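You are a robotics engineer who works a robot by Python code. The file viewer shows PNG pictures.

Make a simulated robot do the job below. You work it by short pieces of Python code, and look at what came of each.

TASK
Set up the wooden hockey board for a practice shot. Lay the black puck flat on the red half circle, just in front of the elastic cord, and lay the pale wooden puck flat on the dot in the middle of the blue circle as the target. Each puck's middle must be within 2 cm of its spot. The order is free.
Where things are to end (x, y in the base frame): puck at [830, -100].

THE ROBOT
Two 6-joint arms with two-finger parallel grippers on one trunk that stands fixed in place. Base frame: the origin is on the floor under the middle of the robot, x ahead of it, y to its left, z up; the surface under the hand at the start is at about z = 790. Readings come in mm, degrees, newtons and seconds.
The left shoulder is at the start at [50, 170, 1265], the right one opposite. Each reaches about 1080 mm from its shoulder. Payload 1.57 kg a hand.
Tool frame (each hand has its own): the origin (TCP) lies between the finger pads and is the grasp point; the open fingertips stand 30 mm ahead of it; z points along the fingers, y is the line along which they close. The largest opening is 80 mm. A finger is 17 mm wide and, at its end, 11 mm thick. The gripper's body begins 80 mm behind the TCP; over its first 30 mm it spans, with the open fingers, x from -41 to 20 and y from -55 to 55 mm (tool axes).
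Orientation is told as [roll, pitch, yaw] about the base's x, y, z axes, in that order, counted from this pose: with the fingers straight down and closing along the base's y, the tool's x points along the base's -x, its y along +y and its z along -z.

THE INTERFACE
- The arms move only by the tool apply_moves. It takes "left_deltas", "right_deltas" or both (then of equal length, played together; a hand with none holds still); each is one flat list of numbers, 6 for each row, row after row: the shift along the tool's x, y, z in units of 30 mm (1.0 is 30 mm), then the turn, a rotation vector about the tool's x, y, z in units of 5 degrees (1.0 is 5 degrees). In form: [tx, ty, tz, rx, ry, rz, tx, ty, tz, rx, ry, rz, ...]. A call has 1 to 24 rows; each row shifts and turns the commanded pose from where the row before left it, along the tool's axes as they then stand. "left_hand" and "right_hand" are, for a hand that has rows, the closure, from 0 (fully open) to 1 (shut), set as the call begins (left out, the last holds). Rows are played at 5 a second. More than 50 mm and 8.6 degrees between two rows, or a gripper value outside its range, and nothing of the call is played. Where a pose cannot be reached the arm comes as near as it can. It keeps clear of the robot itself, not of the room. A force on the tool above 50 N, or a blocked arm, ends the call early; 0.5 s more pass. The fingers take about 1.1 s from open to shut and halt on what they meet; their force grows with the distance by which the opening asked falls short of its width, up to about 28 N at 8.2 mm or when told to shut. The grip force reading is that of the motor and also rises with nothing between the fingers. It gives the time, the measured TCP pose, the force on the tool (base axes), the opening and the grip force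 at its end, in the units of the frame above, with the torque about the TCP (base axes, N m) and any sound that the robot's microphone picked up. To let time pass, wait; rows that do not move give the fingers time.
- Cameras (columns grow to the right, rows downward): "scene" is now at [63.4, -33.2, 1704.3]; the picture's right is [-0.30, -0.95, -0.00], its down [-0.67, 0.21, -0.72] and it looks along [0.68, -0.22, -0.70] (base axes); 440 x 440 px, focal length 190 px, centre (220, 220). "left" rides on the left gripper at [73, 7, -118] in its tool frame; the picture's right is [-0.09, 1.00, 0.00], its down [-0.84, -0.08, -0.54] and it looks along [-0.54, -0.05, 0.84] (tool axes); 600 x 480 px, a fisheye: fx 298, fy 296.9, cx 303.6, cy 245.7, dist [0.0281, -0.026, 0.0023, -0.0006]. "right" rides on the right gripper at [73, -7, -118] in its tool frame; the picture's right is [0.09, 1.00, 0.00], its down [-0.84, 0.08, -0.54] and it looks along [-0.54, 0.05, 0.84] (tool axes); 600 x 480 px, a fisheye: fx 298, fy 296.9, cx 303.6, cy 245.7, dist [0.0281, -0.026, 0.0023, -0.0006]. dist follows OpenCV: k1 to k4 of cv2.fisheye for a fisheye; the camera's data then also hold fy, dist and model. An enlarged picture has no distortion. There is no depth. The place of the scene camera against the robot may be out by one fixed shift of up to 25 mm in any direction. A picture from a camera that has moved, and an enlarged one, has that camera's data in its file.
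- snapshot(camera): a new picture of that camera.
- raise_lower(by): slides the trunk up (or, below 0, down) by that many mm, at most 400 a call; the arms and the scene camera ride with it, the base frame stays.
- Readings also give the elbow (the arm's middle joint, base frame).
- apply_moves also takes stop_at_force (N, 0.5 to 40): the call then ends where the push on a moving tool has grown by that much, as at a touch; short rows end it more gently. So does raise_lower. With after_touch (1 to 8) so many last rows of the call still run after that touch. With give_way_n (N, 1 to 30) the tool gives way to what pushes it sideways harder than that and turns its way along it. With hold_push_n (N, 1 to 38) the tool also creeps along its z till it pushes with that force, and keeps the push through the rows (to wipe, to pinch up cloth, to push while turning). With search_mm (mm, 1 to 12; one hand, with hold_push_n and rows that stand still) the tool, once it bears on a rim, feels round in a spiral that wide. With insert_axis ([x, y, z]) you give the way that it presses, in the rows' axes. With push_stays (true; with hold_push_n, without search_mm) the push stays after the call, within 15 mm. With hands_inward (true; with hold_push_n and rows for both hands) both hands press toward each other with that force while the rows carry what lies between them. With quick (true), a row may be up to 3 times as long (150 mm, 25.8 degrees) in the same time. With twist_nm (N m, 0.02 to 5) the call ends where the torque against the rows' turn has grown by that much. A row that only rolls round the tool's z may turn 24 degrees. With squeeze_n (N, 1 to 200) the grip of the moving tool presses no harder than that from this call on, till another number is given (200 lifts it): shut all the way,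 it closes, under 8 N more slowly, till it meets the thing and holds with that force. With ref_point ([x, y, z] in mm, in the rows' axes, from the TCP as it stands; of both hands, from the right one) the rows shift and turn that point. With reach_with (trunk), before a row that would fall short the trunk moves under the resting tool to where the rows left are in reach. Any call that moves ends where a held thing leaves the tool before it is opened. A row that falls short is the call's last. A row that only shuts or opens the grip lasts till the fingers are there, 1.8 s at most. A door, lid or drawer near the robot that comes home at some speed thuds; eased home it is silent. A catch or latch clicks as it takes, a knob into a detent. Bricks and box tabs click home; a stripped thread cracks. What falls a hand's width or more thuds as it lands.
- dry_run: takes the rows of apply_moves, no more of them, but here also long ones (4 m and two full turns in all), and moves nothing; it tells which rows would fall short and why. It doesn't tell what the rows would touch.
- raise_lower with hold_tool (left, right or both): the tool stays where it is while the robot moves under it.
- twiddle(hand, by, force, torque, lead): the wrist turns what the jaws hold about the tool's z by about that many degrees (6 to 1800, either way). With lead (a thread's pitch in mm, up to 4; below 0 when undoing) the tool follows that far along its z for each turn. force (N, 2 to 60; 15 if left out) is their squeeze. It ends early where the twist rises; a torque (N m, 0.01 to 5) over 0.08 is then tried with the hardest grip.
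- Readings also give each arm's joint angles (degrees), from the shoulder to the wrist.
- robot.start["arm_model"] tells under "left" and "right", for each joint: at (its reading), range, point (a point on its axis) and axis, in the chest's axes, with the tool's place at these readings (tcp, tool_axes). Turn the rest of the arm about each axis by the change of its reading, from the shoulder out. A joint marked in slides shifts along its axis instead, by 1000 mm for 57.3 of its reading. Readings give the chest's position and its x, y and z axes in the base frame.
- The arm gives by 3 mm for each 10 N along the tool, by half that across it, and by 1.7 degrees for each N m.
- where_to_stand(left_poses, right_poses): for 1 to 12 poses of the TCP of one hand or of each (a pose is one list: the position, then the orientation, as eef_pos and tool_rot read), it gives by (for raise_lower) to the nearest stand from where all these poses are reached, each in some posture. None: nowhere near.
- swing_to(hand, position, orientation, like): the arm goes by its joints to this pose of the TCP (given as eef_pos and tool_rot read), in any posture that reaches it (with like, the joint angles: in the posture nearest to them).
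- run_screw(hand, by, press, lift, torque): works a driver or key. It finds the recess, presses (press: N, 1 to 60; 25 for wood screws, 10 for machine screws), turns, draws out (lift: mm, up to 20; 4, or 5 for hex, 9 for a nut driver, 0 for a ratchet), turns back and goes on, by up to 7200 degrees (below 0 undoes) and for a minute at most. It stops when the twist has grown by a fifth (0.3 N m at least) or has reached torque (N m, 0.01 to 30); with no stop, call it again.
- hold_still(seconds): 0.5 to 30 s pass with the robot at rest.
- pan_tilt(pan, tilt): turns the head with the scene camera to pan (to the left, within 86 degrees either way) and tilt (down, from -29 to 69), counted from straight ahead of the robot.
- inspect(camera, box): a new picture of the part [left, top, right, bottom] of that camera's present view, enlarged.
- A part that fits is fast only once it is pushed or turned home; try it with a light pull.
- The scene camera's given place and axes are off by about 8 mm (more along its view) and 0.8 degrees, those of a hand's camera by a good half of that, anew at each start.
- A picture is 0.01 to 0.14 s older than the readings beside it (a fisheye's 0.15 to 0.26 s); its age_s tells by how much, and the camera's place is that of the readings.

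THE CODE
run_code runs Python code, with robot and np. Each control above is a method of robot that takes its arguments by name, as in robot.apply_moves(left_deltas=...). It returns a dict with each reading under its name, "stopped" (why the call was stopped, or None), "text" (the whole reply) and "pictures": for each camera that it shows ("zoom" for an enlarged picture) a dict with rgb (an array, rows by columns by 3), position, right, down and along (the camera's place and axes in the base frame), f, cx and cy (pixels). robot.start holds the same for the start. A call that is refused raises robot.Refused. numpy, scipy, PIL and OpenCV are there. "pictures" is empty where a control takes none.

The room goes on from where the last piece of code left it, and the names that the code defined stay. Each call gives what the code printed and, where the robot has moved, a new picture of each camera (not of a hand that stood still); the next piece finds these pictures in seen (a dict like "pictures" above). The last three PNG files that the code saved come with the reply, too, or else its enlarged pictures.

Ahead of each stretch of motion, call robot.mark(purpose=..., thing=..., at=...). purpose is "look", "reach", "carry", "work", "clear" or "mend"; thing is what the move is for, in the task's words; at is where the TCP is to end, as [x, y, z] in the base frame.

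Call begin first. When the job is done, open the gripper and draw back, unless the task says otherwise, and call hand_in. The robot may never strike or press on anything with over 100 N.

Request:
begin()

```text
The code runs in /workdir/runs/start0.
clock: 0.0
left_eef_pos: [793.7, 169.4, 1042.9]
left_tool_rot: [0.0, 0.0, 0.0]
left_ft_force: [-0.4, -0.8, -0.3]
left_torque: [-0.02, 0.01, 0.01]
left_gripper_width: 80.0
left_grip_force: 0.1
left_joint angles: [0.0, 0.0, 8.8, 10.8, 0.0, -90.0, 0.0]
left_elbow: [693.1, 171.4, 1264.0]
right_eef_pos: [640.1, -448.1, 1044.3]
right_tool_rot: [-0.1, 0.0, 0.0]
right_ft_force: [0.7, 0.3, 0.2]
right_torque: [-0.02, -0.02, 0.0]
right_gripper_width: 80.2
right_grip_force: 0.0
right_joint angles: [25.2, 0.0, 7.4, 7.0, 0.0, -90.0, -25.2]
right_elbow: [549.2, -404.6, 1266.7]
trunk travel left (down, up): [-770.0, 200.0]
chest position: [0.6, -1.0, 1263.8]
chest axes: [[1.0, 0.0, -0.0007], [0.0, 1.0, 0.0004], [0.0007, -0.0004, 1.0]]
head pan, tilt: [-17.7, 44.3]
at 0 s; pictures: scene, right, left
```

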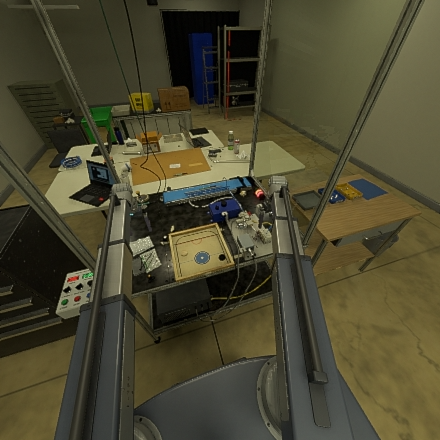

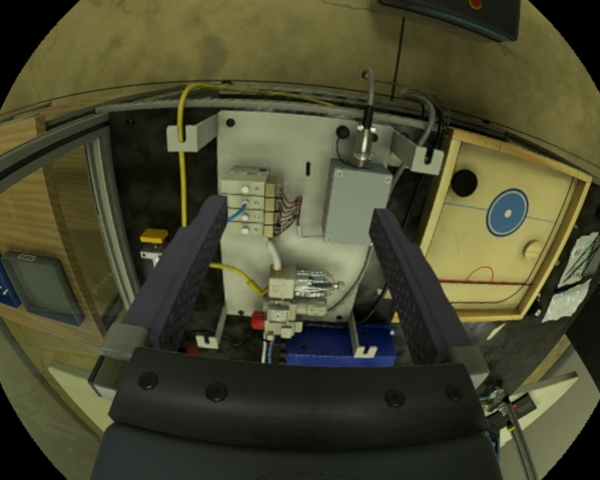

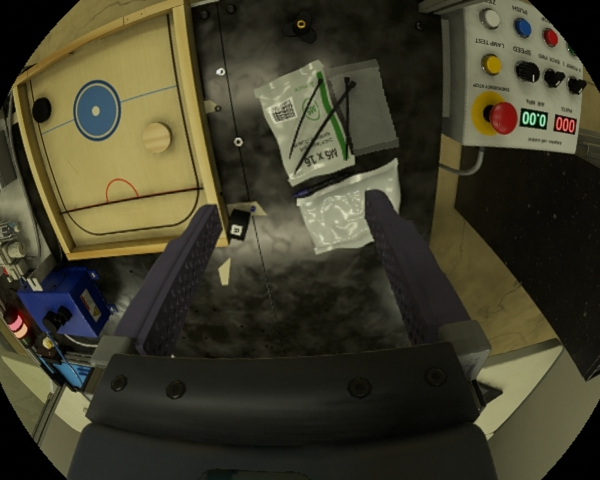

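```python
from PIL import Image
print(robot.start.keys())
for k,p in robot.start['pictures'].items():
    print(k,{a:b for a,b in p.items() if a!='rgb'})
z1=robot.inspect(camera='scene',box=[160,210,250,300])
z2=robot.inspect(camera='left',box=[0,0,260,260])
z3=robot.inspect(camera='right',box=[380,110,600,330])
for z in (z1,z2,z3):
    print(z['text'])
    for k,p in z['pictures'].items():
        print(k,p['rgb'].shape,{a:b for a,b in p.items() if a!='rgb'})
print(robot.start['arm_model'])
```

```text
dict_keys(['stopped', 'text', 'clock', 'left_eef_pos', 'left_tool_rot', 'left_ft_force', 'left_torque', 'left_gripper_width', 'left_grip_force', 'left_joint angles', 'left_elbow', 'right_eef_pos', 'right_tool_rot', 'right_ft_force', 'right_torque', 'right_gripper_width', 'right_grip_force', 'right_joint angles', 'right_elbow', 'trunk travel left (down, up)', 'chest position', 'chest axes', 'head pan, tilt', 'pictures', 'arm_model'])
scene {'position': array([  63.4,  -33.2, 1704.3]), 'right': array([-3.035e-01, -9.528e-01, -1.000e-04]), 'down': array([-0.6658,  0.2122, -0.7154]), 'along': array([ 0.6816, -0.217 , -0.6988]), 'f': 189.9, 'cx': 220.0, 'cy': 220.0, 'age_s': 0.133}
right {'position': array([ 567.5, -453.5, 1159.9]), 'right': array([-9.290e-02,  9.957e-01,  9.000e-04]), 'down': array([0.8369, 0.0776, 0.5418]), 'along': array([ 0.5393,  0.0511, -0.8406]), 'f': 298.0, 'cx': 303.6, 'cy': 245.7, 'fy': 296.9, 'dist': array([ 0.0281, -0.026 ,  0.0023, -0.0006]), 'model': 'fisheye', 'age_s': 0.175}
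left {'position': array([ 720. ,  176.5, 1160.5]), 'right': array([9.230e-02, 9.957e-01, 8.000e-04]), 'down': array([ 0.8383, -0.078 ,  0.5396]), 'along': array([ 0.5373, -0.0492, -0.8419]), 'f': 298.0, 'cx': 303.6, 'cy': 245.7, 'fy': 296.9, 'dist': array([ 0.0281, -0.026 ,  0.0023, -0.0006]), 'model': 'fisheye', 'age_s': 0.224}
4.89 times; it has an f, cx and cy of its own
zoom (440, 440, 3) {'position': array([  63.4,  -33.2, 1704.3]), 'right': array([-3.035e-01, -9.528e-01, -1.000e-04]), 'down': array([-0.6658,  0.2122, -0.7154]), 'along': array([ 0.6816, -0.217 , -0.6988]), 'f': 928.6, 'cx': 293.3, 'cy': 48.9, 'age_s': 0.133}
0.91 times; it has an f, cx and cy of its own
zoom (600, 600, 3) {'position': array([ 720. ,  176.5, 1160.5]), 'right': array([9.230e-02, 9.957e-01, 8.000e-04]), 'down': array([ 0.8383, -0.078 ,  0.5396]), 'along': array([ 0.5373, -0.0492, -0.8419]), 'f': 270.2, 'cx': 579.2, 'cy': 579.2, 'age_s': 0.224}
1.34 times; it has an f, cx and cy of its own
zoom (600, 600, 3) {'position': array([ 567.5, -453.5, 1159.9]), 'right': array([-9.290e-02,  9.957e-01,  9.000e-04]), 'down': array([0.8369, 0.0776, 0.5418]), 'along': array([ 0.5393,  0.0511, -0.8406]), 'f': 398.9, 'cx': -104.8, 'cy': 370.2, 'age_s': 0.175}
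{'left': {'at': [0.0, 0.0, 8.83, 10.8, 0.0, -90.0, 0.0], 'range': [[-107.0, 107.0], [0.0, 0.0], [0.0, 14.0], [0.0, 14.0], [-164.0, 164.0], [-115.0, 115.0], [-172.0, 172.0]], 'point': [[49.2, 170.4, -109.3], [49.1, 170.5, 0.7], [483.1, 170.5, 1.0], [691.6, 170.5, 1.1], [691.6, 170.5, 1.1], [791.7, 170.5, 1.2], [791.7, 170.5, -63.8]], 'axis': [[-0.0007, 0.0004, 1.0], [0.0, 0.0, 0.0], [1.0, 0.0, 0.0007], [1.0, 0.0, 0.0007], [-1.0, 0.0, -0.0007], [0.0, -1.0, 0.0003], [-0.0007, 0.0003, 1.0]], 'slides': [False, False, True, True, False, False, False], 'tcp': [791.8, 170.4, -218.8], 'tool_axes': [[-1.0, 0.0, -0.0007], [0.0, 1.0, -0.0003], [0.0007, -0.0003, -1.0]]}, 'right': {'at': [25.15, 0.0, 7.37, 7.03, 0.0, -89.99, -25.15], 'range': [[-107.0, 107.0], [0.0, 0.0], [0.0, 14.0], [0.0, 14.0], [-164.0, 164.0], [-115.0, 115.0], [-172.0, 172.0]], 'point': [[49.2, -169.6, -109.2], [49.1, -169.5, 0.8], [418.9, -343.2, 1.1], [548.1, -403.9, 1.2], [548.1, -403.9, 1.2], [638.6, -446.4, 1.3], [638.7, -446.4, -63.7]], 'axis': [[0.0007, -0.0004, -1.0], [0.0, 0.0, 0.0], [0.9052, -0.4251, 0.0008], [0.9052, -0.4251, 0.0008], [0.9052, -0.4251, 0.0008], [-0.4251, -0.9052, 0.0001], [0.0009, -0.0006, -1.0]], 'slides': [False, False, True, True, False, False, False], 'tcp': [638.8, -446.5, -218.7], 'tool_axes': [[-1.0, 0.0001, -0.0009], [0.0001, 1.0, -0.0006], [0.0009, -0.0006, -1.0]]}}
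at 0 s; pictures: 002_zoom.png, 003_zoom.png, 004_zoom.png
```

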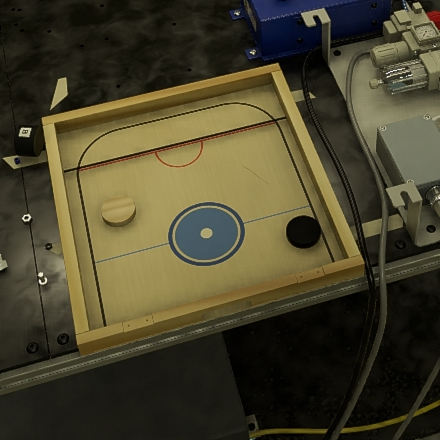

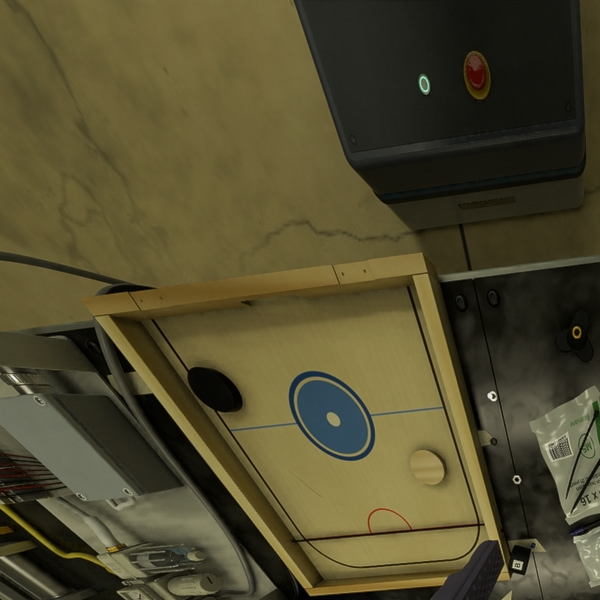

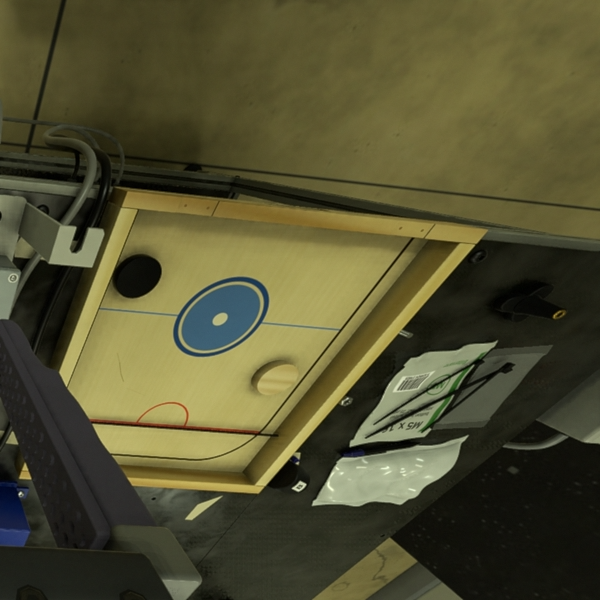

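```python
def ray(p,u,v):
    d=p['right']*(u-p['cx'])/p['f']+p['down']*(v-p['cy'])/p['f']+p['along']
    return p['position'],d/np.linalg.norm(d)
def tri(rs):
    A=np.zeros((3,3));b=np.zeros(3)
    for o,d in rs:
        M=np.eye(3)-np.outer(d,d);A+=M;b+=M@o
    x=np.linalg.solve(A,b)
    return x,[round(float(np.linalg.norm(np.cross(x-o,d))),1) for o,d in rs]
def onz(p,u,v,z):
    o,d=ray(p,u,v);return o+d*(z-o[2])/d[2]
S,L,R=[z['pictures']['zoom'] for z in (z1,z2,z3)]
pts={'dot':((206.5,233.5),(333.5,419),(220,319.5)),
'black top':((303.5,230),(212,387),(138,274)),
'pale top':((118,209.5),(427,466),(277,378)),
'corner near left':((79,343),(423,254),(487,230)),
}
for k,(a,b,c) in pts.items():
    print(k,tri([ray(S,*a),ray(L,*b),ray(R,*c)]),tri([ray(L,*b),ray(R,*c)]))
import cv2
def proj(p,X):
    X=np.asarray(X,float)
    d=X-p['position']
    x=d@p['right'];y=d@p['down'];z=d@p['along']
    if p.get('model')=='fisheye':
        r=np.hypot(x,y);th=np.arctan2(r,z);k=p['dist']
        td=th*(1+k[0]*th**2+k[1]*th**4+k[2]*th**6+k[3]*th**8)
        return np.stack([p['cx']+p['f']*td*x/r,p['cy']+p['fy']*td*y/r],-1)
    return np.stack([p['cx']+p['f']*x/z,p['cy']+p['f']*y/z],-1)
def ortho(p,z,x0=600,x1=950,y0=-300,y1=80,s=2.5):
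    xs=np.arange(x1,x0,-1/s);ys=np.arange(y1,y0,-1/s)
    X,Y=np.meshgrid(xs,ys,indexing='ij')
    uv=proj(p,np.stack([X,Y,np.full_like(X,z)],-1)).astype(np.float32)
    return cv2.remap(p['rgb'],uv[...,0],uv[...,1],cv2.INTER_CUBIC)
a=robot.inspect(camera='scene',box=[165,218,240,293])['pictures']['zoom']
b=robot.inspect(camera='left',box=[20,65,190,235])['pictures']['zoom']
c=robot.inspect(camera='right',box=[430,155,580,305])['pictures']['zoom']
S2,L2,R2=a,b,c
```

```text
dot (array([ 703.80334208, -118.54319346,  789.38400915]), [13.1, 4.5, 11.2]) (array([ 708.65837563, -110.51539151,  794.33143479]), [2.5, 2.5])
black top (array([ 664.22773911, -226.05245052,  799.23992598]), [11.4, 4.1, 10.2]) (array([ 668.51066627, -217.81934514,  802.18258275]), [2.5, 2.5])
pale top (array([763.34431865, -25.52623007, 796.34364062]), [12.2, 5.3, 9.6]) (array([767.17154961, -18.49059651, 801.12584377]), [2.1, 2.1])
corner near left (array([596.14346744,  44.80608481, 808.8055342 ]), [12.8, 6.2, 10.6]) (array([600.94814226,  52.69421819, 813.82991941]), [2.9, 2.9])
at 0 s; pictures: 005_zoom.png, 006_zoom.png, 007_zoom.png
```

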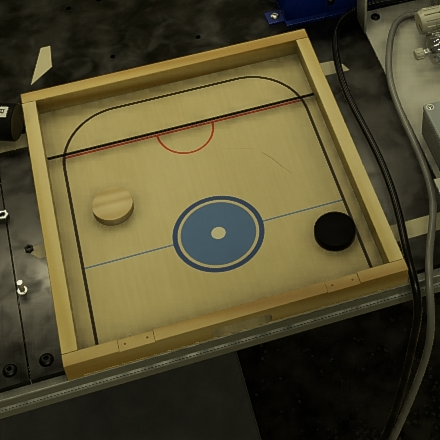

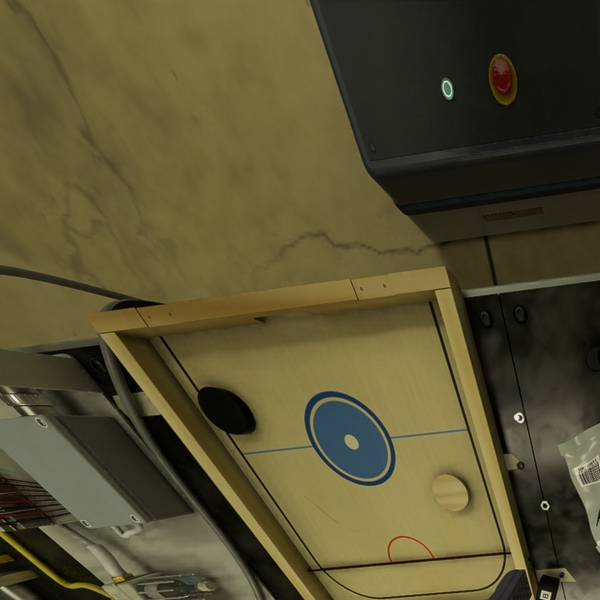

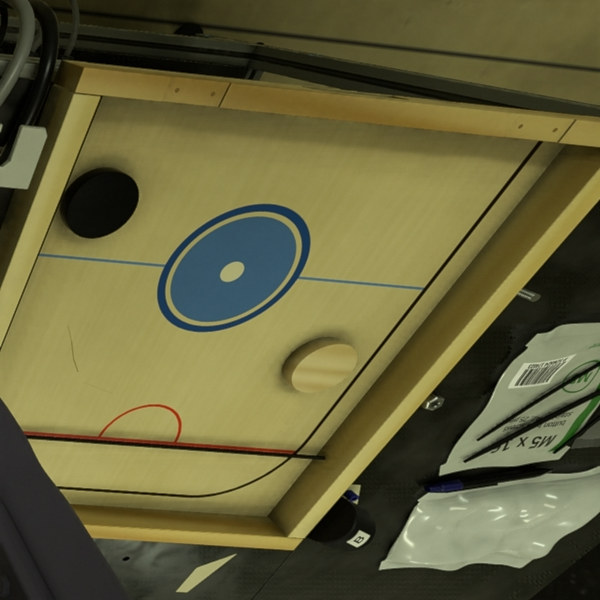

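```python
from PIL import ImageDraw
def grid(img,x0=580,x1=950,y0=-300,y1=80,s=2.5):
    im=Image.fromarray(img);d=ImageDraw.Draw(im)
    for x in range(600,x1,50):
        d.line([(0,(x1-x)*s),(im.width,(x1-x)*s)],fill=(0,255,255),width=1);d.text((2,(x1-x)*s),str(x),fill=(255,255,255))
    for y in range(-250,y1,50):
        d.line([((y1-y)*s,0),((y1-y)*s,im.height)],fill=(0,255,255),width=1);d.text(((y1-y)*s+2,2),str(y),fill=(255,255,255))
    return im
for n,p in (('s',S),('l',L),('r',R)):
    grid(ortho(p,794,x0=580)).save(f'o_{n}.png')
```

```text
at 0 s; pictures: o_s.png, o_l.png, o_r.png
```

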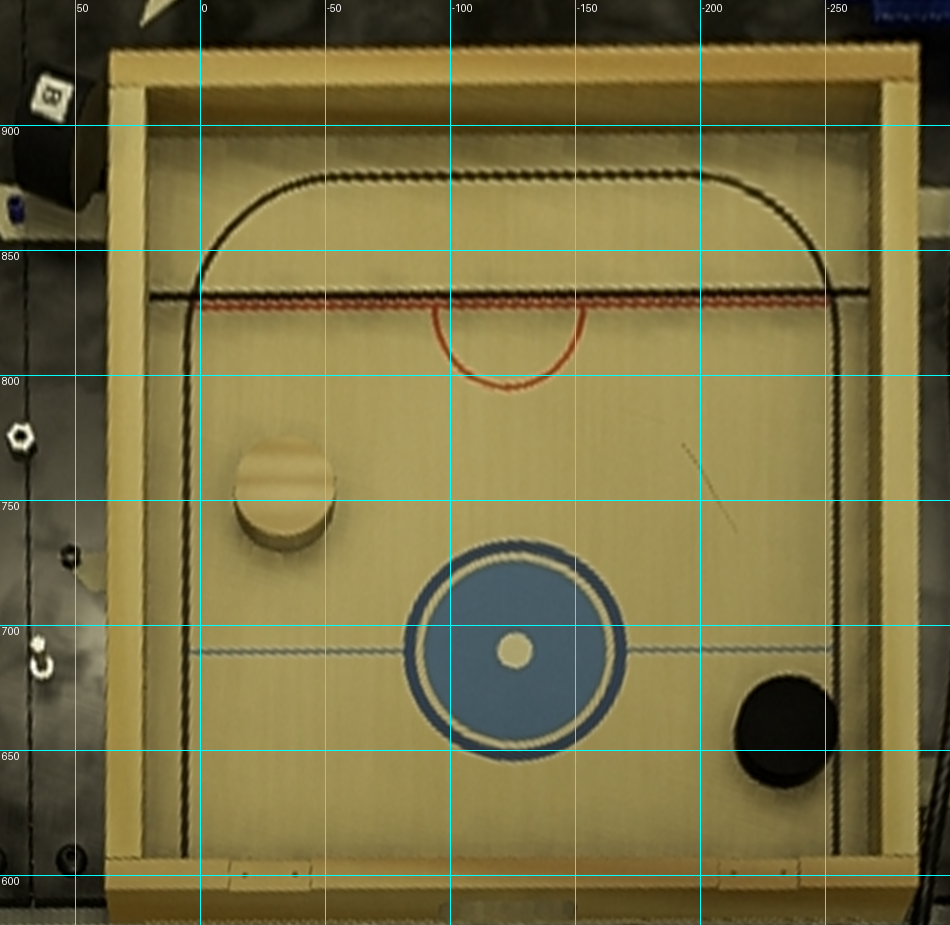

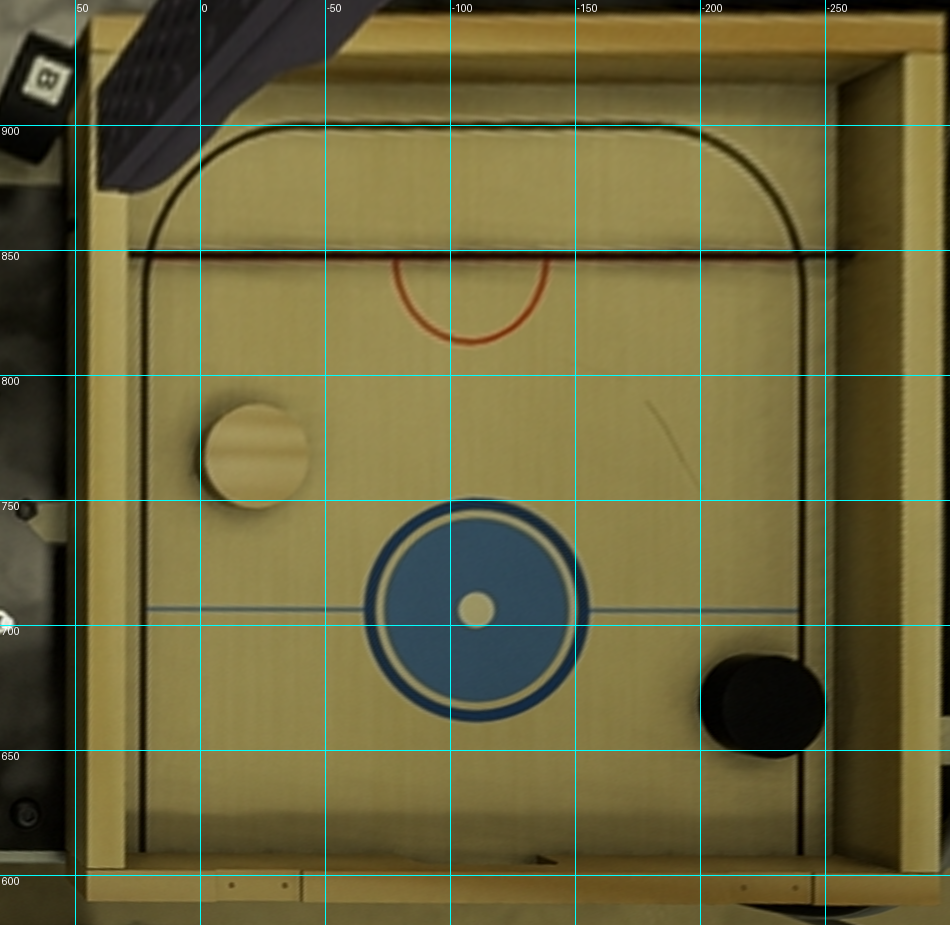

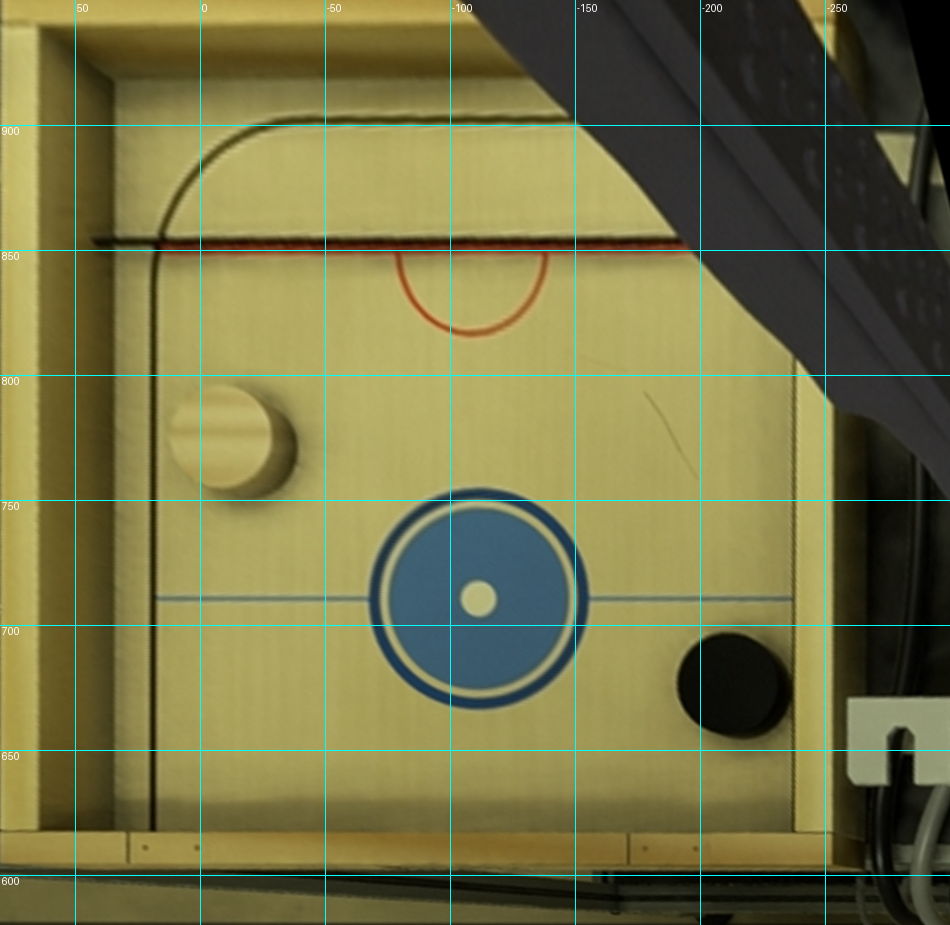

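```python
from scipy.spatial.transform import Rotation as Rot
R0=np.diag([-1.,1,-1])
def Rof(rpy): return Rot.from_euler('xyz',rpy,degrees=True).as_matrix()@R0
def rows_from(poses,p0,Ra):
    out=[]
    for p,Rb in poses:
        t=Ra.T@(np.array(p,float)-p0)/30
        r=np.degrees(Rot.from_matrix(Ra.T@Rb).as_rotvec())/5
        out+=list(t)+list(r);p0=np.array(p,float);Ra=Rb
    return [float(x) for x in out]
st=robot.start
pr=np.array(st['right_eef_pos']);Rr=Rof(st['right_tool_rot'])
pl=np.array(st['left_eef_pos']);Rl=Rof(st['left_tool_rot'])
print(robot.dry_run(right_deltas=rows_from([((668,-218,z),Rof((0,0,90))) for z in (1044,1020,1000,980,950,900,825)],pr,Rr))['text'])
print(robot.dry_run(right_deltas=rows_from([((668,-218,z),Rof((0,0,-90))) for z in (1044,1020,1000,980,950,900,825)],pr,Rr))['text'])
print(robot.where_to_stand(right_poses=[[668,-218,825,0,0,90],[826,-107,825,0,0,0],[767,-18,825,0,0,0]])['text'])
print(robot.where_to_stand(right_poses=[[668,-218,825,0,0,90],[668,-218,880,0,0,90]])['text'])
print(robot.where_to_stand(right_poses=[[668,-218,825,0,0,90]],left_poses=[[794,169,1043,0,0,0]])['text'])
robot.inspect(camera='scene',box=[100,160,300,360]);
robot.inspect(camera='scene',box=[205,185,285,265]);
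robot.inspect(camera='scene',box=[105,190,185,290]);
```

```text
right hand would fall short: row 2, 3, 4, 5, 6, 7 (row 2: the arm can't take that pose from this posture; short by 24.0 mm and 0.0 degrees; no clear posture reaches the last pose from here; with reach_with the robot looks for a place from which the rows are in reach)
right hand would fall short: row 2, 3, 4, 5, 6, 7 (row 2: the arm can't take that pose from this posture; short by 24.0 mm and 0.0 degrees; no clear posture reaches the last pose from here; with reach_with the robot looks for a place from which the rows are in reach)
by: None
by: None
by: None
at 0 s; pictures: scene, 013_zoom.png, 014_zoom.png, 015_zoom.png
```

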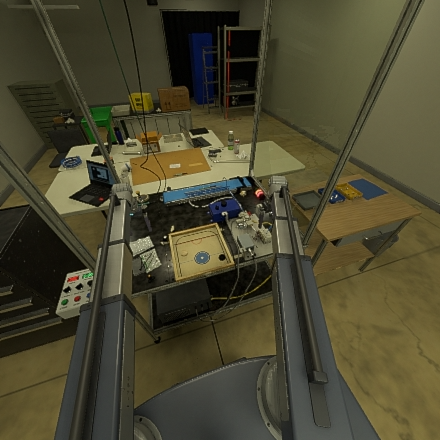

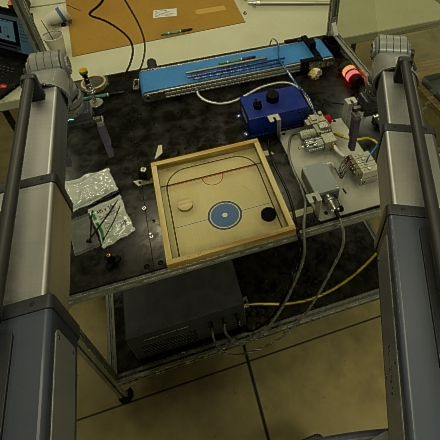

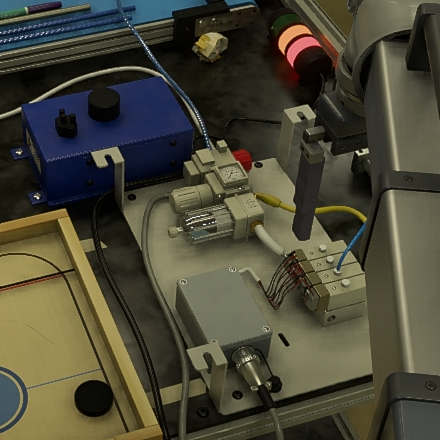

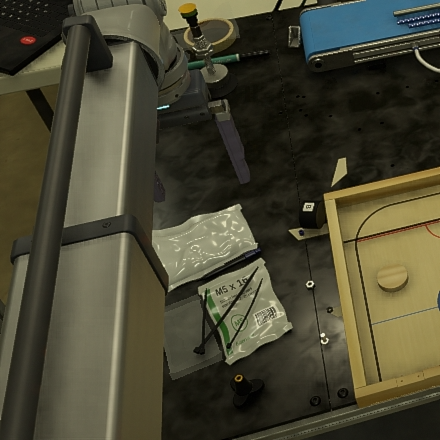

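```python
for z in (1044,1024,994,944,894,844,834,830,826,824,820):
    print(z,robot.where_to_stand(right_poses=[[668,-218,z,0,0,90]])['text'],robot.where_to_stand(right_poses=[[826,-107,z,0,0,0]])['text'])
for z in (1043,1042,1040,1035,1030):
    print(z,robot.dry_run(right_deltas=rows_from([((668,-218,z),Rof((0,0,90)))],pr,Rr))['text'])
# idle left hand tilt about wrist
for ang in (30,45,60,90):
    w=pl+np.array([0,0,220.])
    Rb=Rof((0,-ang,0))
    p=w+Rb[:,2]*220
    print(ang,p.round(),robot.dry_run(left_deltas=rows_from([(p,Rb)],pl,Rl))['text'])
print([m for m in dir(robot) if not m.startswith('_')])
import inspect as I
for m in ('apply_moves','raise_lower','swing_to','dry_run','mark'):
    try: print(m,I.signature(getattr(robot,m)),getattr(robot,m).__doc__)
    except Exception as e: print(m,e)
```

```text
1044 by: 0.0 by: 0.0
1024 by: None by: None
994 by: None by: None
944 by: -100.0 by: -100.0
894 by: None by: None
844 by: -200.0 by: -200.0
834 by: None by: None
830 by: None by: None
826 by: None by: None
824 by: None by: None
820 by: None by: None
1043 every row is in reach
1042 every row is in reach
1040 right hand would fall short: row 1 (row 1: the arm can't take that pose from this posture; short by 126.0 mm and 49.0 degrees; no clear posture reaches the last pose from here; with reach_with the robot looks for a place from which the rows are in reach)
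1035 right hand would fall short: row 1 (row 1: the arm can't take that pose from this posture; short by 176.0 mm and 68.0 degrees; no clear posture reaches the last pose from here; with reach_with the robot looks for a place from which the rows are in reach)
1030 right hand would fall short: row 1 (row 1: the arm can't take that pose from this posture; short by 190.0 mm and 73.0 degrees; no clear posture reaches the last pose from here; with reach_with the robot looks for a place from which the rows are in reach)
30 [ 904.  169. 1072.] left hand would fall short: row 1 (row 1: the arm can't take that pose from this posture; short by 105.0 mm and 27.0 degrees; another posture of the arm reaches the last pose; with reach_with the robot looks for a place from which the rows are in reach)
45 [ 949.  169. 1107.] left hand would fall short: row 1 (row 1: the arm can't take that pose from this posture; short by 165.0 mm and 45.0 degrees; another posture of the arm reaches the last pose; with reach_with the robot looks for a place from which the rows are in reach)
60 [ 984.  169. 1153.] left hand would fall short: row 1 (row 1: the arm can't take that pose from this posture; short by 218.0 mm and 59.0 degrees; another posture of the arm reaches the last pose; with reach_with the robot looks for a place from which the rows are in reach)
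90 [1014.  169. 1263.] left hand would fall short: row 1 (row 1: the arm can't take that pose from this posture; short by 311.0 mm and 90.0 degrees; another posture of the arm reaches the last pose; with reach_with the robot looks for a place from which the rows are in reach)
['Refused', 'start']
apply_moves (**given) None
raise_lower (**given) None
swing_to (**given) None
dry_run (**given) None
mark (**given) None
at 0 s; pictures: scene
```

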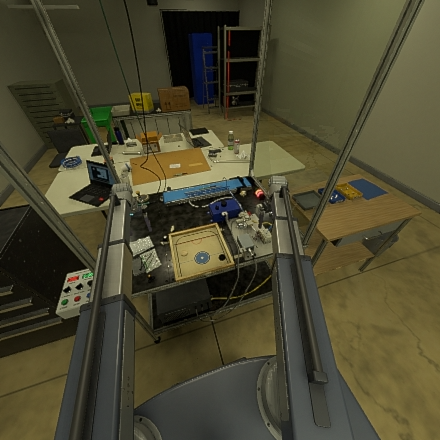

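```python
S3=robot.inspect(camera='scene',box=[205,185,285,265])['pictures']['zoom']
off=np.array([18,16,0.])
def rayS(p,u,v):
    o,d=ray(p,u,v);return o+off,d
print('bracket corner',tri([rayS(S3,187,349),ray(R,104,229)]),tri([rayS(S3,193,369),ray(R,92,266)]))
print('grey box corner',tri([ray(L,87,494),rayS(S3,237,268)]))
# wall-top corners
print('near right outer top',tri([ray(L,82,301),ray(R,116,187)]))
print('far left outer top',tri([ray(L,510,578),ray(R,263,487)]))
for uv in ((440,277),(520,268),(590,260)): print('table edge',onz(L,*uv,790).round())
def smooth_path(p0,p1,y0,y1,n):
    s=np.linspace(0,1,n+1)[1:]; s=0.5-0.5*np.cos(np.pi*s); s=0.6*s+0.4*np.linspace(0,1,n+1)[1:]
    return [(np.array(p0)+(np.array(p1)-np.array(p0))*t,Rof((0,0,y0+(y1-y0)*t))) for t in s]
for yaw in (90,-90):
    rr=rows_from(smooth_path(pr,(668,-218,pr[2]),0,yaw,15),pr,Rr)
    ll=rows_from(smooth_path(pl,(480,170,pl[2]),0,0,15),pl,Rl)
    print(np.abs(np.array(rr).reshape(-1,6)).max(0),np.abs(np.array(ll).reshape(-1,6)).max(0))
    print(robot.dry_run(right_deltas=rr,left_deltas=ll)['text'])
robot.inspect(camera='left',box=[200,0,600,300]);
robot.inspect(camera='scene',box=[40,220,180,360]);
```

```text
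bracket corner (array([ 627.53595418, -304.00407048,  889.81017076]), [10.5, 10.5]) (array([ 640.50618667, -303.21298944,  866.93124473]), [9.5, 9.5])
grey box corner (array([ 755.45545278, -409.69842837,  840.02101189]), [3.2, 3.2])
near right outer top (array([ 598.60729632, -272.138118  ,  812.34170999]), [2.0, 2.0])
far left outer top (array([926.52887238,  52.65671576, 813.45430684]), [2.6, 2.6])
table edge [605.  55. 790.]
table edge [606. 132. 790.]
table edge [607. 197. 790.]
[5.82337414e-01 5.47635451e-01 4.44737076e-04 1.99954609e-02
 5.21856026e-04 1.60890740e+00] [0.93465602 0.00178767 0.         0.         0.         0.        ]
every row is in reach
[5.04876072e-01 6.14867731e-01 4.44737076e-04 1.99954609e-02
 5.21856026e-04 1.60890740e+00] [0.93465602 0.00178767 0.         0.         0.         0.        ]
every row is in reach
at 0 s; pictures: scene, 049_zoom.png, 052_zoom.png, 053_zoom.png
```

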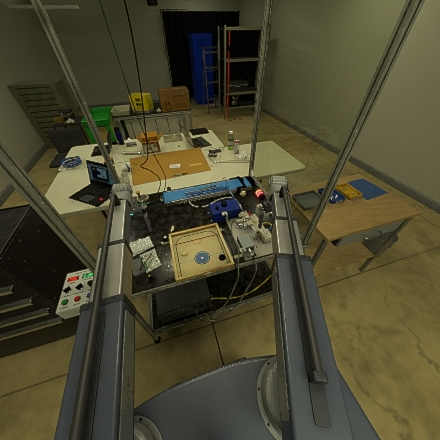

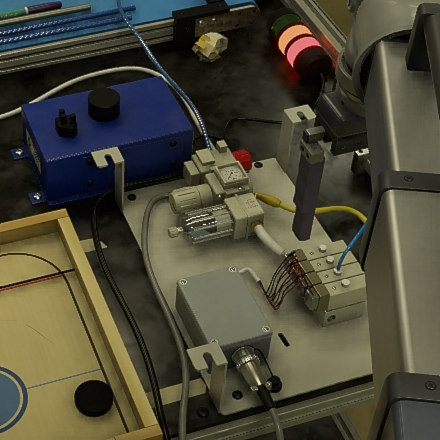

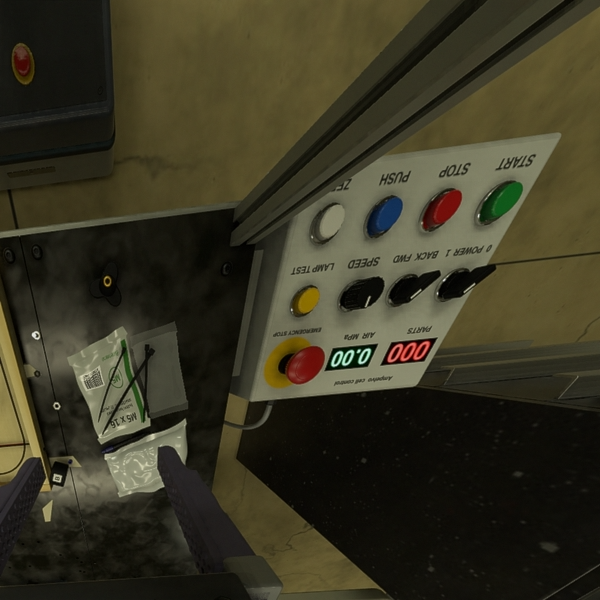

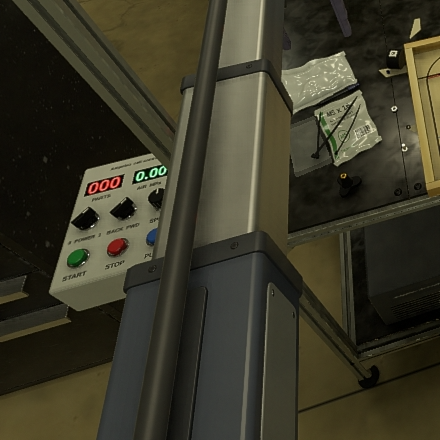

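```python
rr=rows_from(smooth_path(pr,(668,-218,pr[2]),0,-90,15),pr,Rr)
ll=rows_from(smooth_path(pl,(520,170,pl[2]),0,0,15),pl,Rl)
robot.mark(purpose='reach',thing='black puck',at=[668,-218,826])
r=robot.apply_moves(right_deltas=rr,left_deltas=ll,right_hand=0.275)
print(r['text'])
P1=r['pictures']
```

```text
clock: 3.6
left_eef_pos: [520.1, 169.5, 1043.9]
left_tool_rot: [0.0, 0.0, 0.0]
left_ft_force: [0.0, -0.5, 0.3]
left_torque: [0.01, 0.01, 0.04]
left_gripper_width: 80.0
left_grip_force: 0.0
left_joint angles: [0.0, 0.0, 1.1, 2.9, 0.0, -90.0, 0.0]
left_elbow: [424.4, 168.9, 1264.1]
right_eef_pos: [666.8, -217.4, 1044.3]
right_tool_rot: [-0.3, 0.0, -89.7]
right_ft_force: [0.0, 0.6, 0.1]
right_torque: [-0.03, -0.04, 0.02]
right_gripper_width: 57.8
right_grip_force: 0.0
right_joint angles: [4.4, 0.0, 6.5, 6.1, 0.0, -90.3, 85.5]
right_elbow: [565.7, -209.6, 1266.7]
left joints allow a turn about the tool's z of: [170.0, -170.0]
right joints allow a turn about the tool's z of: [80.0, -250.0]
trunk travel left (down, up): [-770.0, 200.0]
chest position: [0.2, -0.6, 1263.8]
chest axes: [[1.0, 0.0, -0.0004], [0.0, 1.0, 0.0001], [0.0004, -0.0001, 1.0]]
head pan, tilt: [-17.7, 44.3]
at 4 s; pictures: scene, right, left
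```

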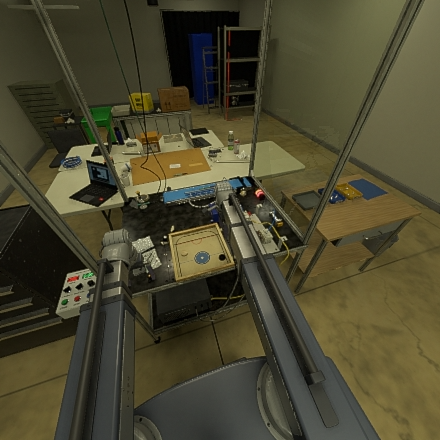

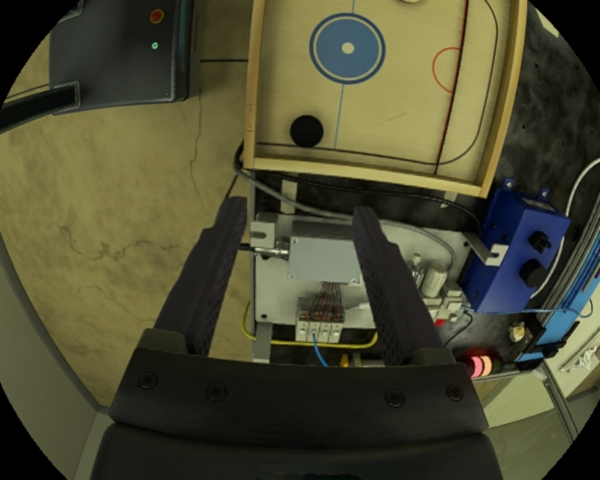

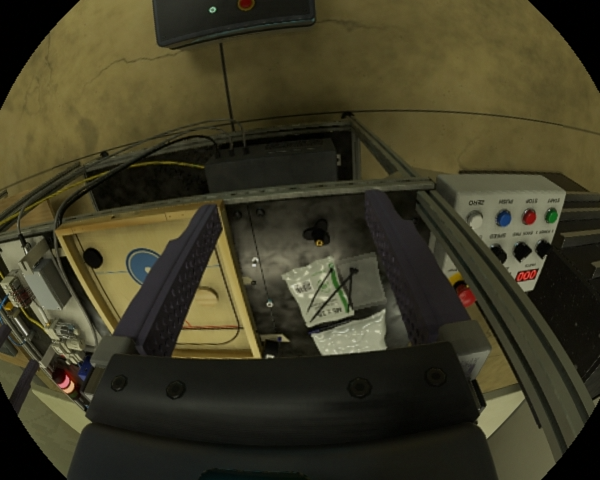

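```python
grid(ortho(P1['right'],794,x0=580)).save('o_r1.png')
Z1=robot.inspect(camera='right',box=[240,0,480,200])['pictures']['zoom']
Image.fromarray(Z1['rgb']).save('z1.png')
print({a:b for a,b in Z1.items() if a!='rgb'})
print({a:b for a,b in P1['right'].items() if a!='rgb'})
p=P1['left']
def rayF(p,u,v):
    if p.get('model')!='fisheye': return ray(p,u,v)
    K=np.array([[p['f'],0,p['cx']],[0,p['fy'],p['cy']],[0,0,1]])
    x,y=cv2.fisheye.undistortPoints(np.array([[[u,v]]],float),K,np.array(p['dist']))[0,0]
    d=p['right']*x+p['down']*y+p['along'];return p['position'],d/np.linalg.norm(d)
def onzF(p,u,v,z):
    o,d=rayF(p,u,v);return o+d*(z-o[2])/d[2]
for uv in ((230,192),(300,185),(360,181)): print('edge',onzF(p,*uv,790).round())
```

```text
Traceback (most recent call last):
  File "code8", line 2, in <module>
    grid(ortho(P1['right'],794,x0=580)).save('o_r1.png')
               ~~^^^^^^^^^
KeyError: 'right'
at 4 s; pictures: none, as the robot has not moved
```

```python
P1=dict(seen)
grid(ortho(P1['right'],794,x0=580)).save('o_r1.png')
Z1=robot.inspect(camera='right',box=[240,0,480,200])['pictures']['zoom']
Image.fromarray(Z1['rgb']).save('z1.png')
print({a:b for a,b in Z1.items() if a!='rgb'})
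print({a:b for a,b in P1['right'].items() if a!='rgb'})
p=P1['left']
def rayF(p,u,v):
    if p.get('model')!='fisheye': return ray(p,u,v)
    K=np.array([[p['f'],0,p['cx']],[0,p['fy'],p['cy']],[0,0,1]])
    x,y=cv2.fisheye.undistortPoints(np.array([[[u,v]]],float),K,np.array(p['dist']))[0,0]
    d=p['right']*x+p['down']*y+p['along'];return p['position'],d/np.linalg.norm(d)
def onzF(p,u,v,z):
    o,d=rayF(p,u,v);return o+d*(z-o[2])/d[2]
for uv in ((230,192),(300,185),(360,181)): print('edge',onzF(p,*uv,790).round())
```

```text
{'position': array([ 660.8, -143.8, 1160.3]), 'right': array([ 0.9956,  0.0938, -0.0041]), 'down': array([ 0.0811, -0.8365,  0.5419]), 'along': array([ 0.0474, -0.5399, -0.8404]), 'f': 492.5, 'cx': 139.3, 'cy': 660.2, 'age_s': 0.178}
{'position': array([ 660.8, -143.8, 1160.3]), 'right': array([ 0.9956,  0.0938, -0.0041]), 'down': array([ 0.0811, -0.8365,  0.5419]), 'along': array([ 0.0474, -0.5399, -0.8404]), 'f': 298.0, 'cx': 303.6, 'cy': 245.7, 'fy': 296.9, 'dist': array([ 0.0281, -0.026 ,  0.0023, -0.0006]), 'model': 'fisheye', 'age_s': 0.178}
edge [588.  63. 790.]
edge [588. 159. 790.]
edge [589. 239. 790.]
at 4 s; pictures: o_r1.png, z1.png
```

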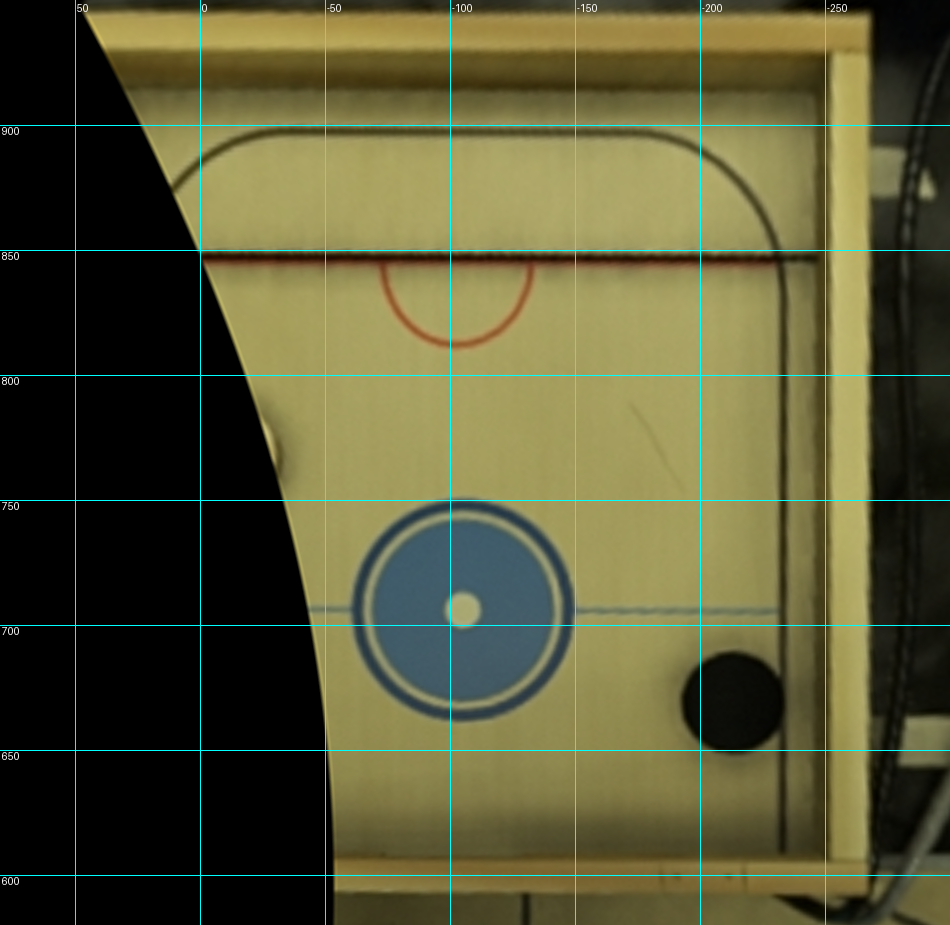

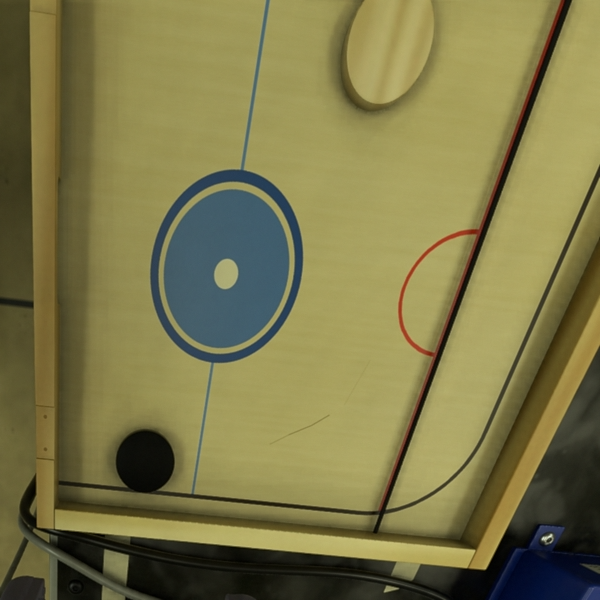

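```python
robot.mark(purpose='reach',thing='black puck',at=[668,-217,826])
r=robot.raise_lower(by=-180)
print(r['text'])
```

```text
clock: 6.0
left_eef_pos: [519.2, 170.8, 862.5]
left_tool_rot: [0.0, 0.1, 0.0]
left_ft_force: [-0.8, 0.3, -0.4]
left_torque: [0.01, 0.02, 0.0]
left_gripper_width: 80.0
left_grip_force: 0.1
left_joint angles: [0.0, 0.0, 1.1, 2.9, 0.0, -90.0, 0.0]
left_elbow: [421.0, 173.4, 1084.1]
right_eef_pos: [667.8, -218.1, 863.2]
right_tool_rot: [-0.3, 0.1, -89.7]
right_ft_force: [0.5, -0.3, 0.1]
right_torque: [0.01, 0.0, 0.0]
right_gripper_width: 57.8
right_grip_force: 0.1
right_joint angles: [4.4, 0.0, 6.4, 6.1, 0.0, -90.3, 85.4]
right_elbow: [564.2, -211.7, 1085.0]
trunk travel left (down, up): [-590.0, 380.0]
chest position: [0.3, -0.1, 1083.9]
chest axes: [[1.0, 0.0, -0.0005], [0.0, 1.0, 0.0001], [0.0005, -0.0001, 1.0]]
head pan, tilt: [-17.7, 44.3]
at 6 s; pictures: scene, right, left
```

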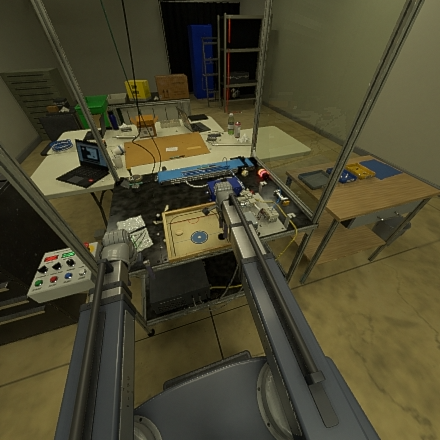

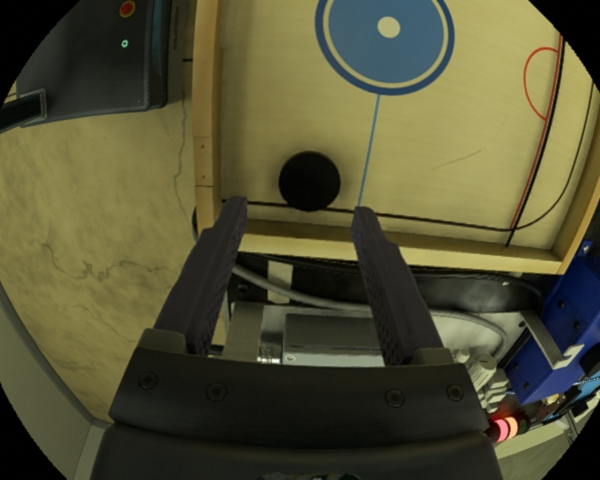

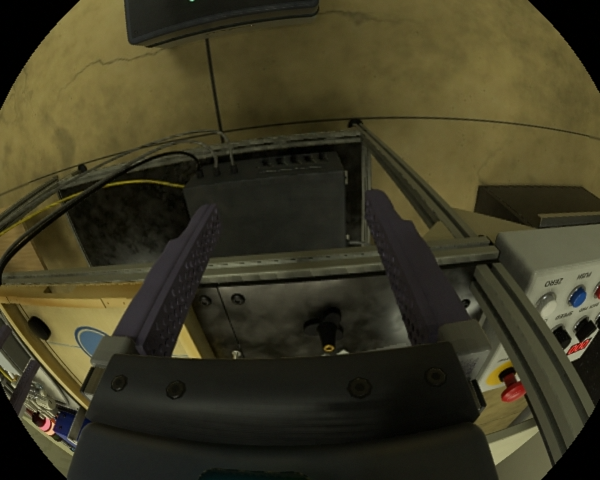

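```python
P2=dict(seen); r2=r
grid(ortho(P2['right'],794,x0=580)).save('o_r2.png')
Z2=robot.inspect(camera='right',box=[200,130,400,290])['pictures']['zoom']
im=Image.fromarray(Z2['rgb']);d=ImageDraw.Draw(im)
pt=np.array(r['right_eef_pos']);Rt=Rof(r['right_tool_rot']);w=r['right_gripper_width']
for sy in (-1,1):
    q=[pt+Rt@np.array([x,sy*y,30]) for x,y in ((8.5,w/2),(8.5,w/2+11),(-8.5,w/2+11),(-8.5,w/2),(8.5,w/2))]
    d.line([tuple(proj(Z2,a)) for a in q],fill=(255,0,0))
im.save('z2.png')
Z2l=robot.inspect(camera='left',box=[0,290,110,400])['pictures']['zoom']
Image.fromarray(Z2l['rgb']).save('z2l.png')
# blue-circle fits in every view
from scipy import ndimage as ndi
from scipy.optimize import least_squares
def circ_blue(p,z,c0):
    s=4;x0,x1,y0,y1=c0[0]-60,c0[0]+60,c0[1]-60,c0[1]+60
    o=ortho(p,z,x0,x1,y0,y1,s).astype(float)
    b=(o[...,2]-o[...,0])>-15
    lab,n=ndi.label(~b&(o.sum(-1)>60))
    best=None
    for i in range(1,n+1):
        m=lab==i;a=m.sum()/s/s
        if 100<a<260:
            cy,cx=ndi.center_of_mass(m);best=(x1-cy/s,y1-cx/s,2*np.sqrt(a/np.pi))
    return np.round(best,2)
views={'R0':robot.start['pictures']['right'],'L0':robot.start['pictures']['left'],'R1':P1['right'],'R2':P2['right']}
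for z in (790,794,798):
    print(z,{k:circ_blue(p,z,(708,-108)).tolist() for k,p in views.items()})
```

```text
790 {'R0': [711.6, -108.46, 12.26], 'L0': [705.69, -113.68, 13.39], 'R1': [706.51, -104.58, 13.42], 'R2': [707.43, -105.13, 13.6]}
794 {'R0': [710.05, -112.2, 12.15], 'L0': [705.83, -110.55, 13.24], 'R1': [706.02, -105.0, 13.29], 'R2': [706.48, -105.96, 13.35]}
798 {'R0': [708.49, -115.91, 12.01], 'L0': [706.0, -107.4, 13.11], 'R1': [705.52, -105.41, 13.12], 'R2': [705.48, -106.76, 13.05]}
at 6 s; pictures: o_r2.png, z2.png, z2l.png
```

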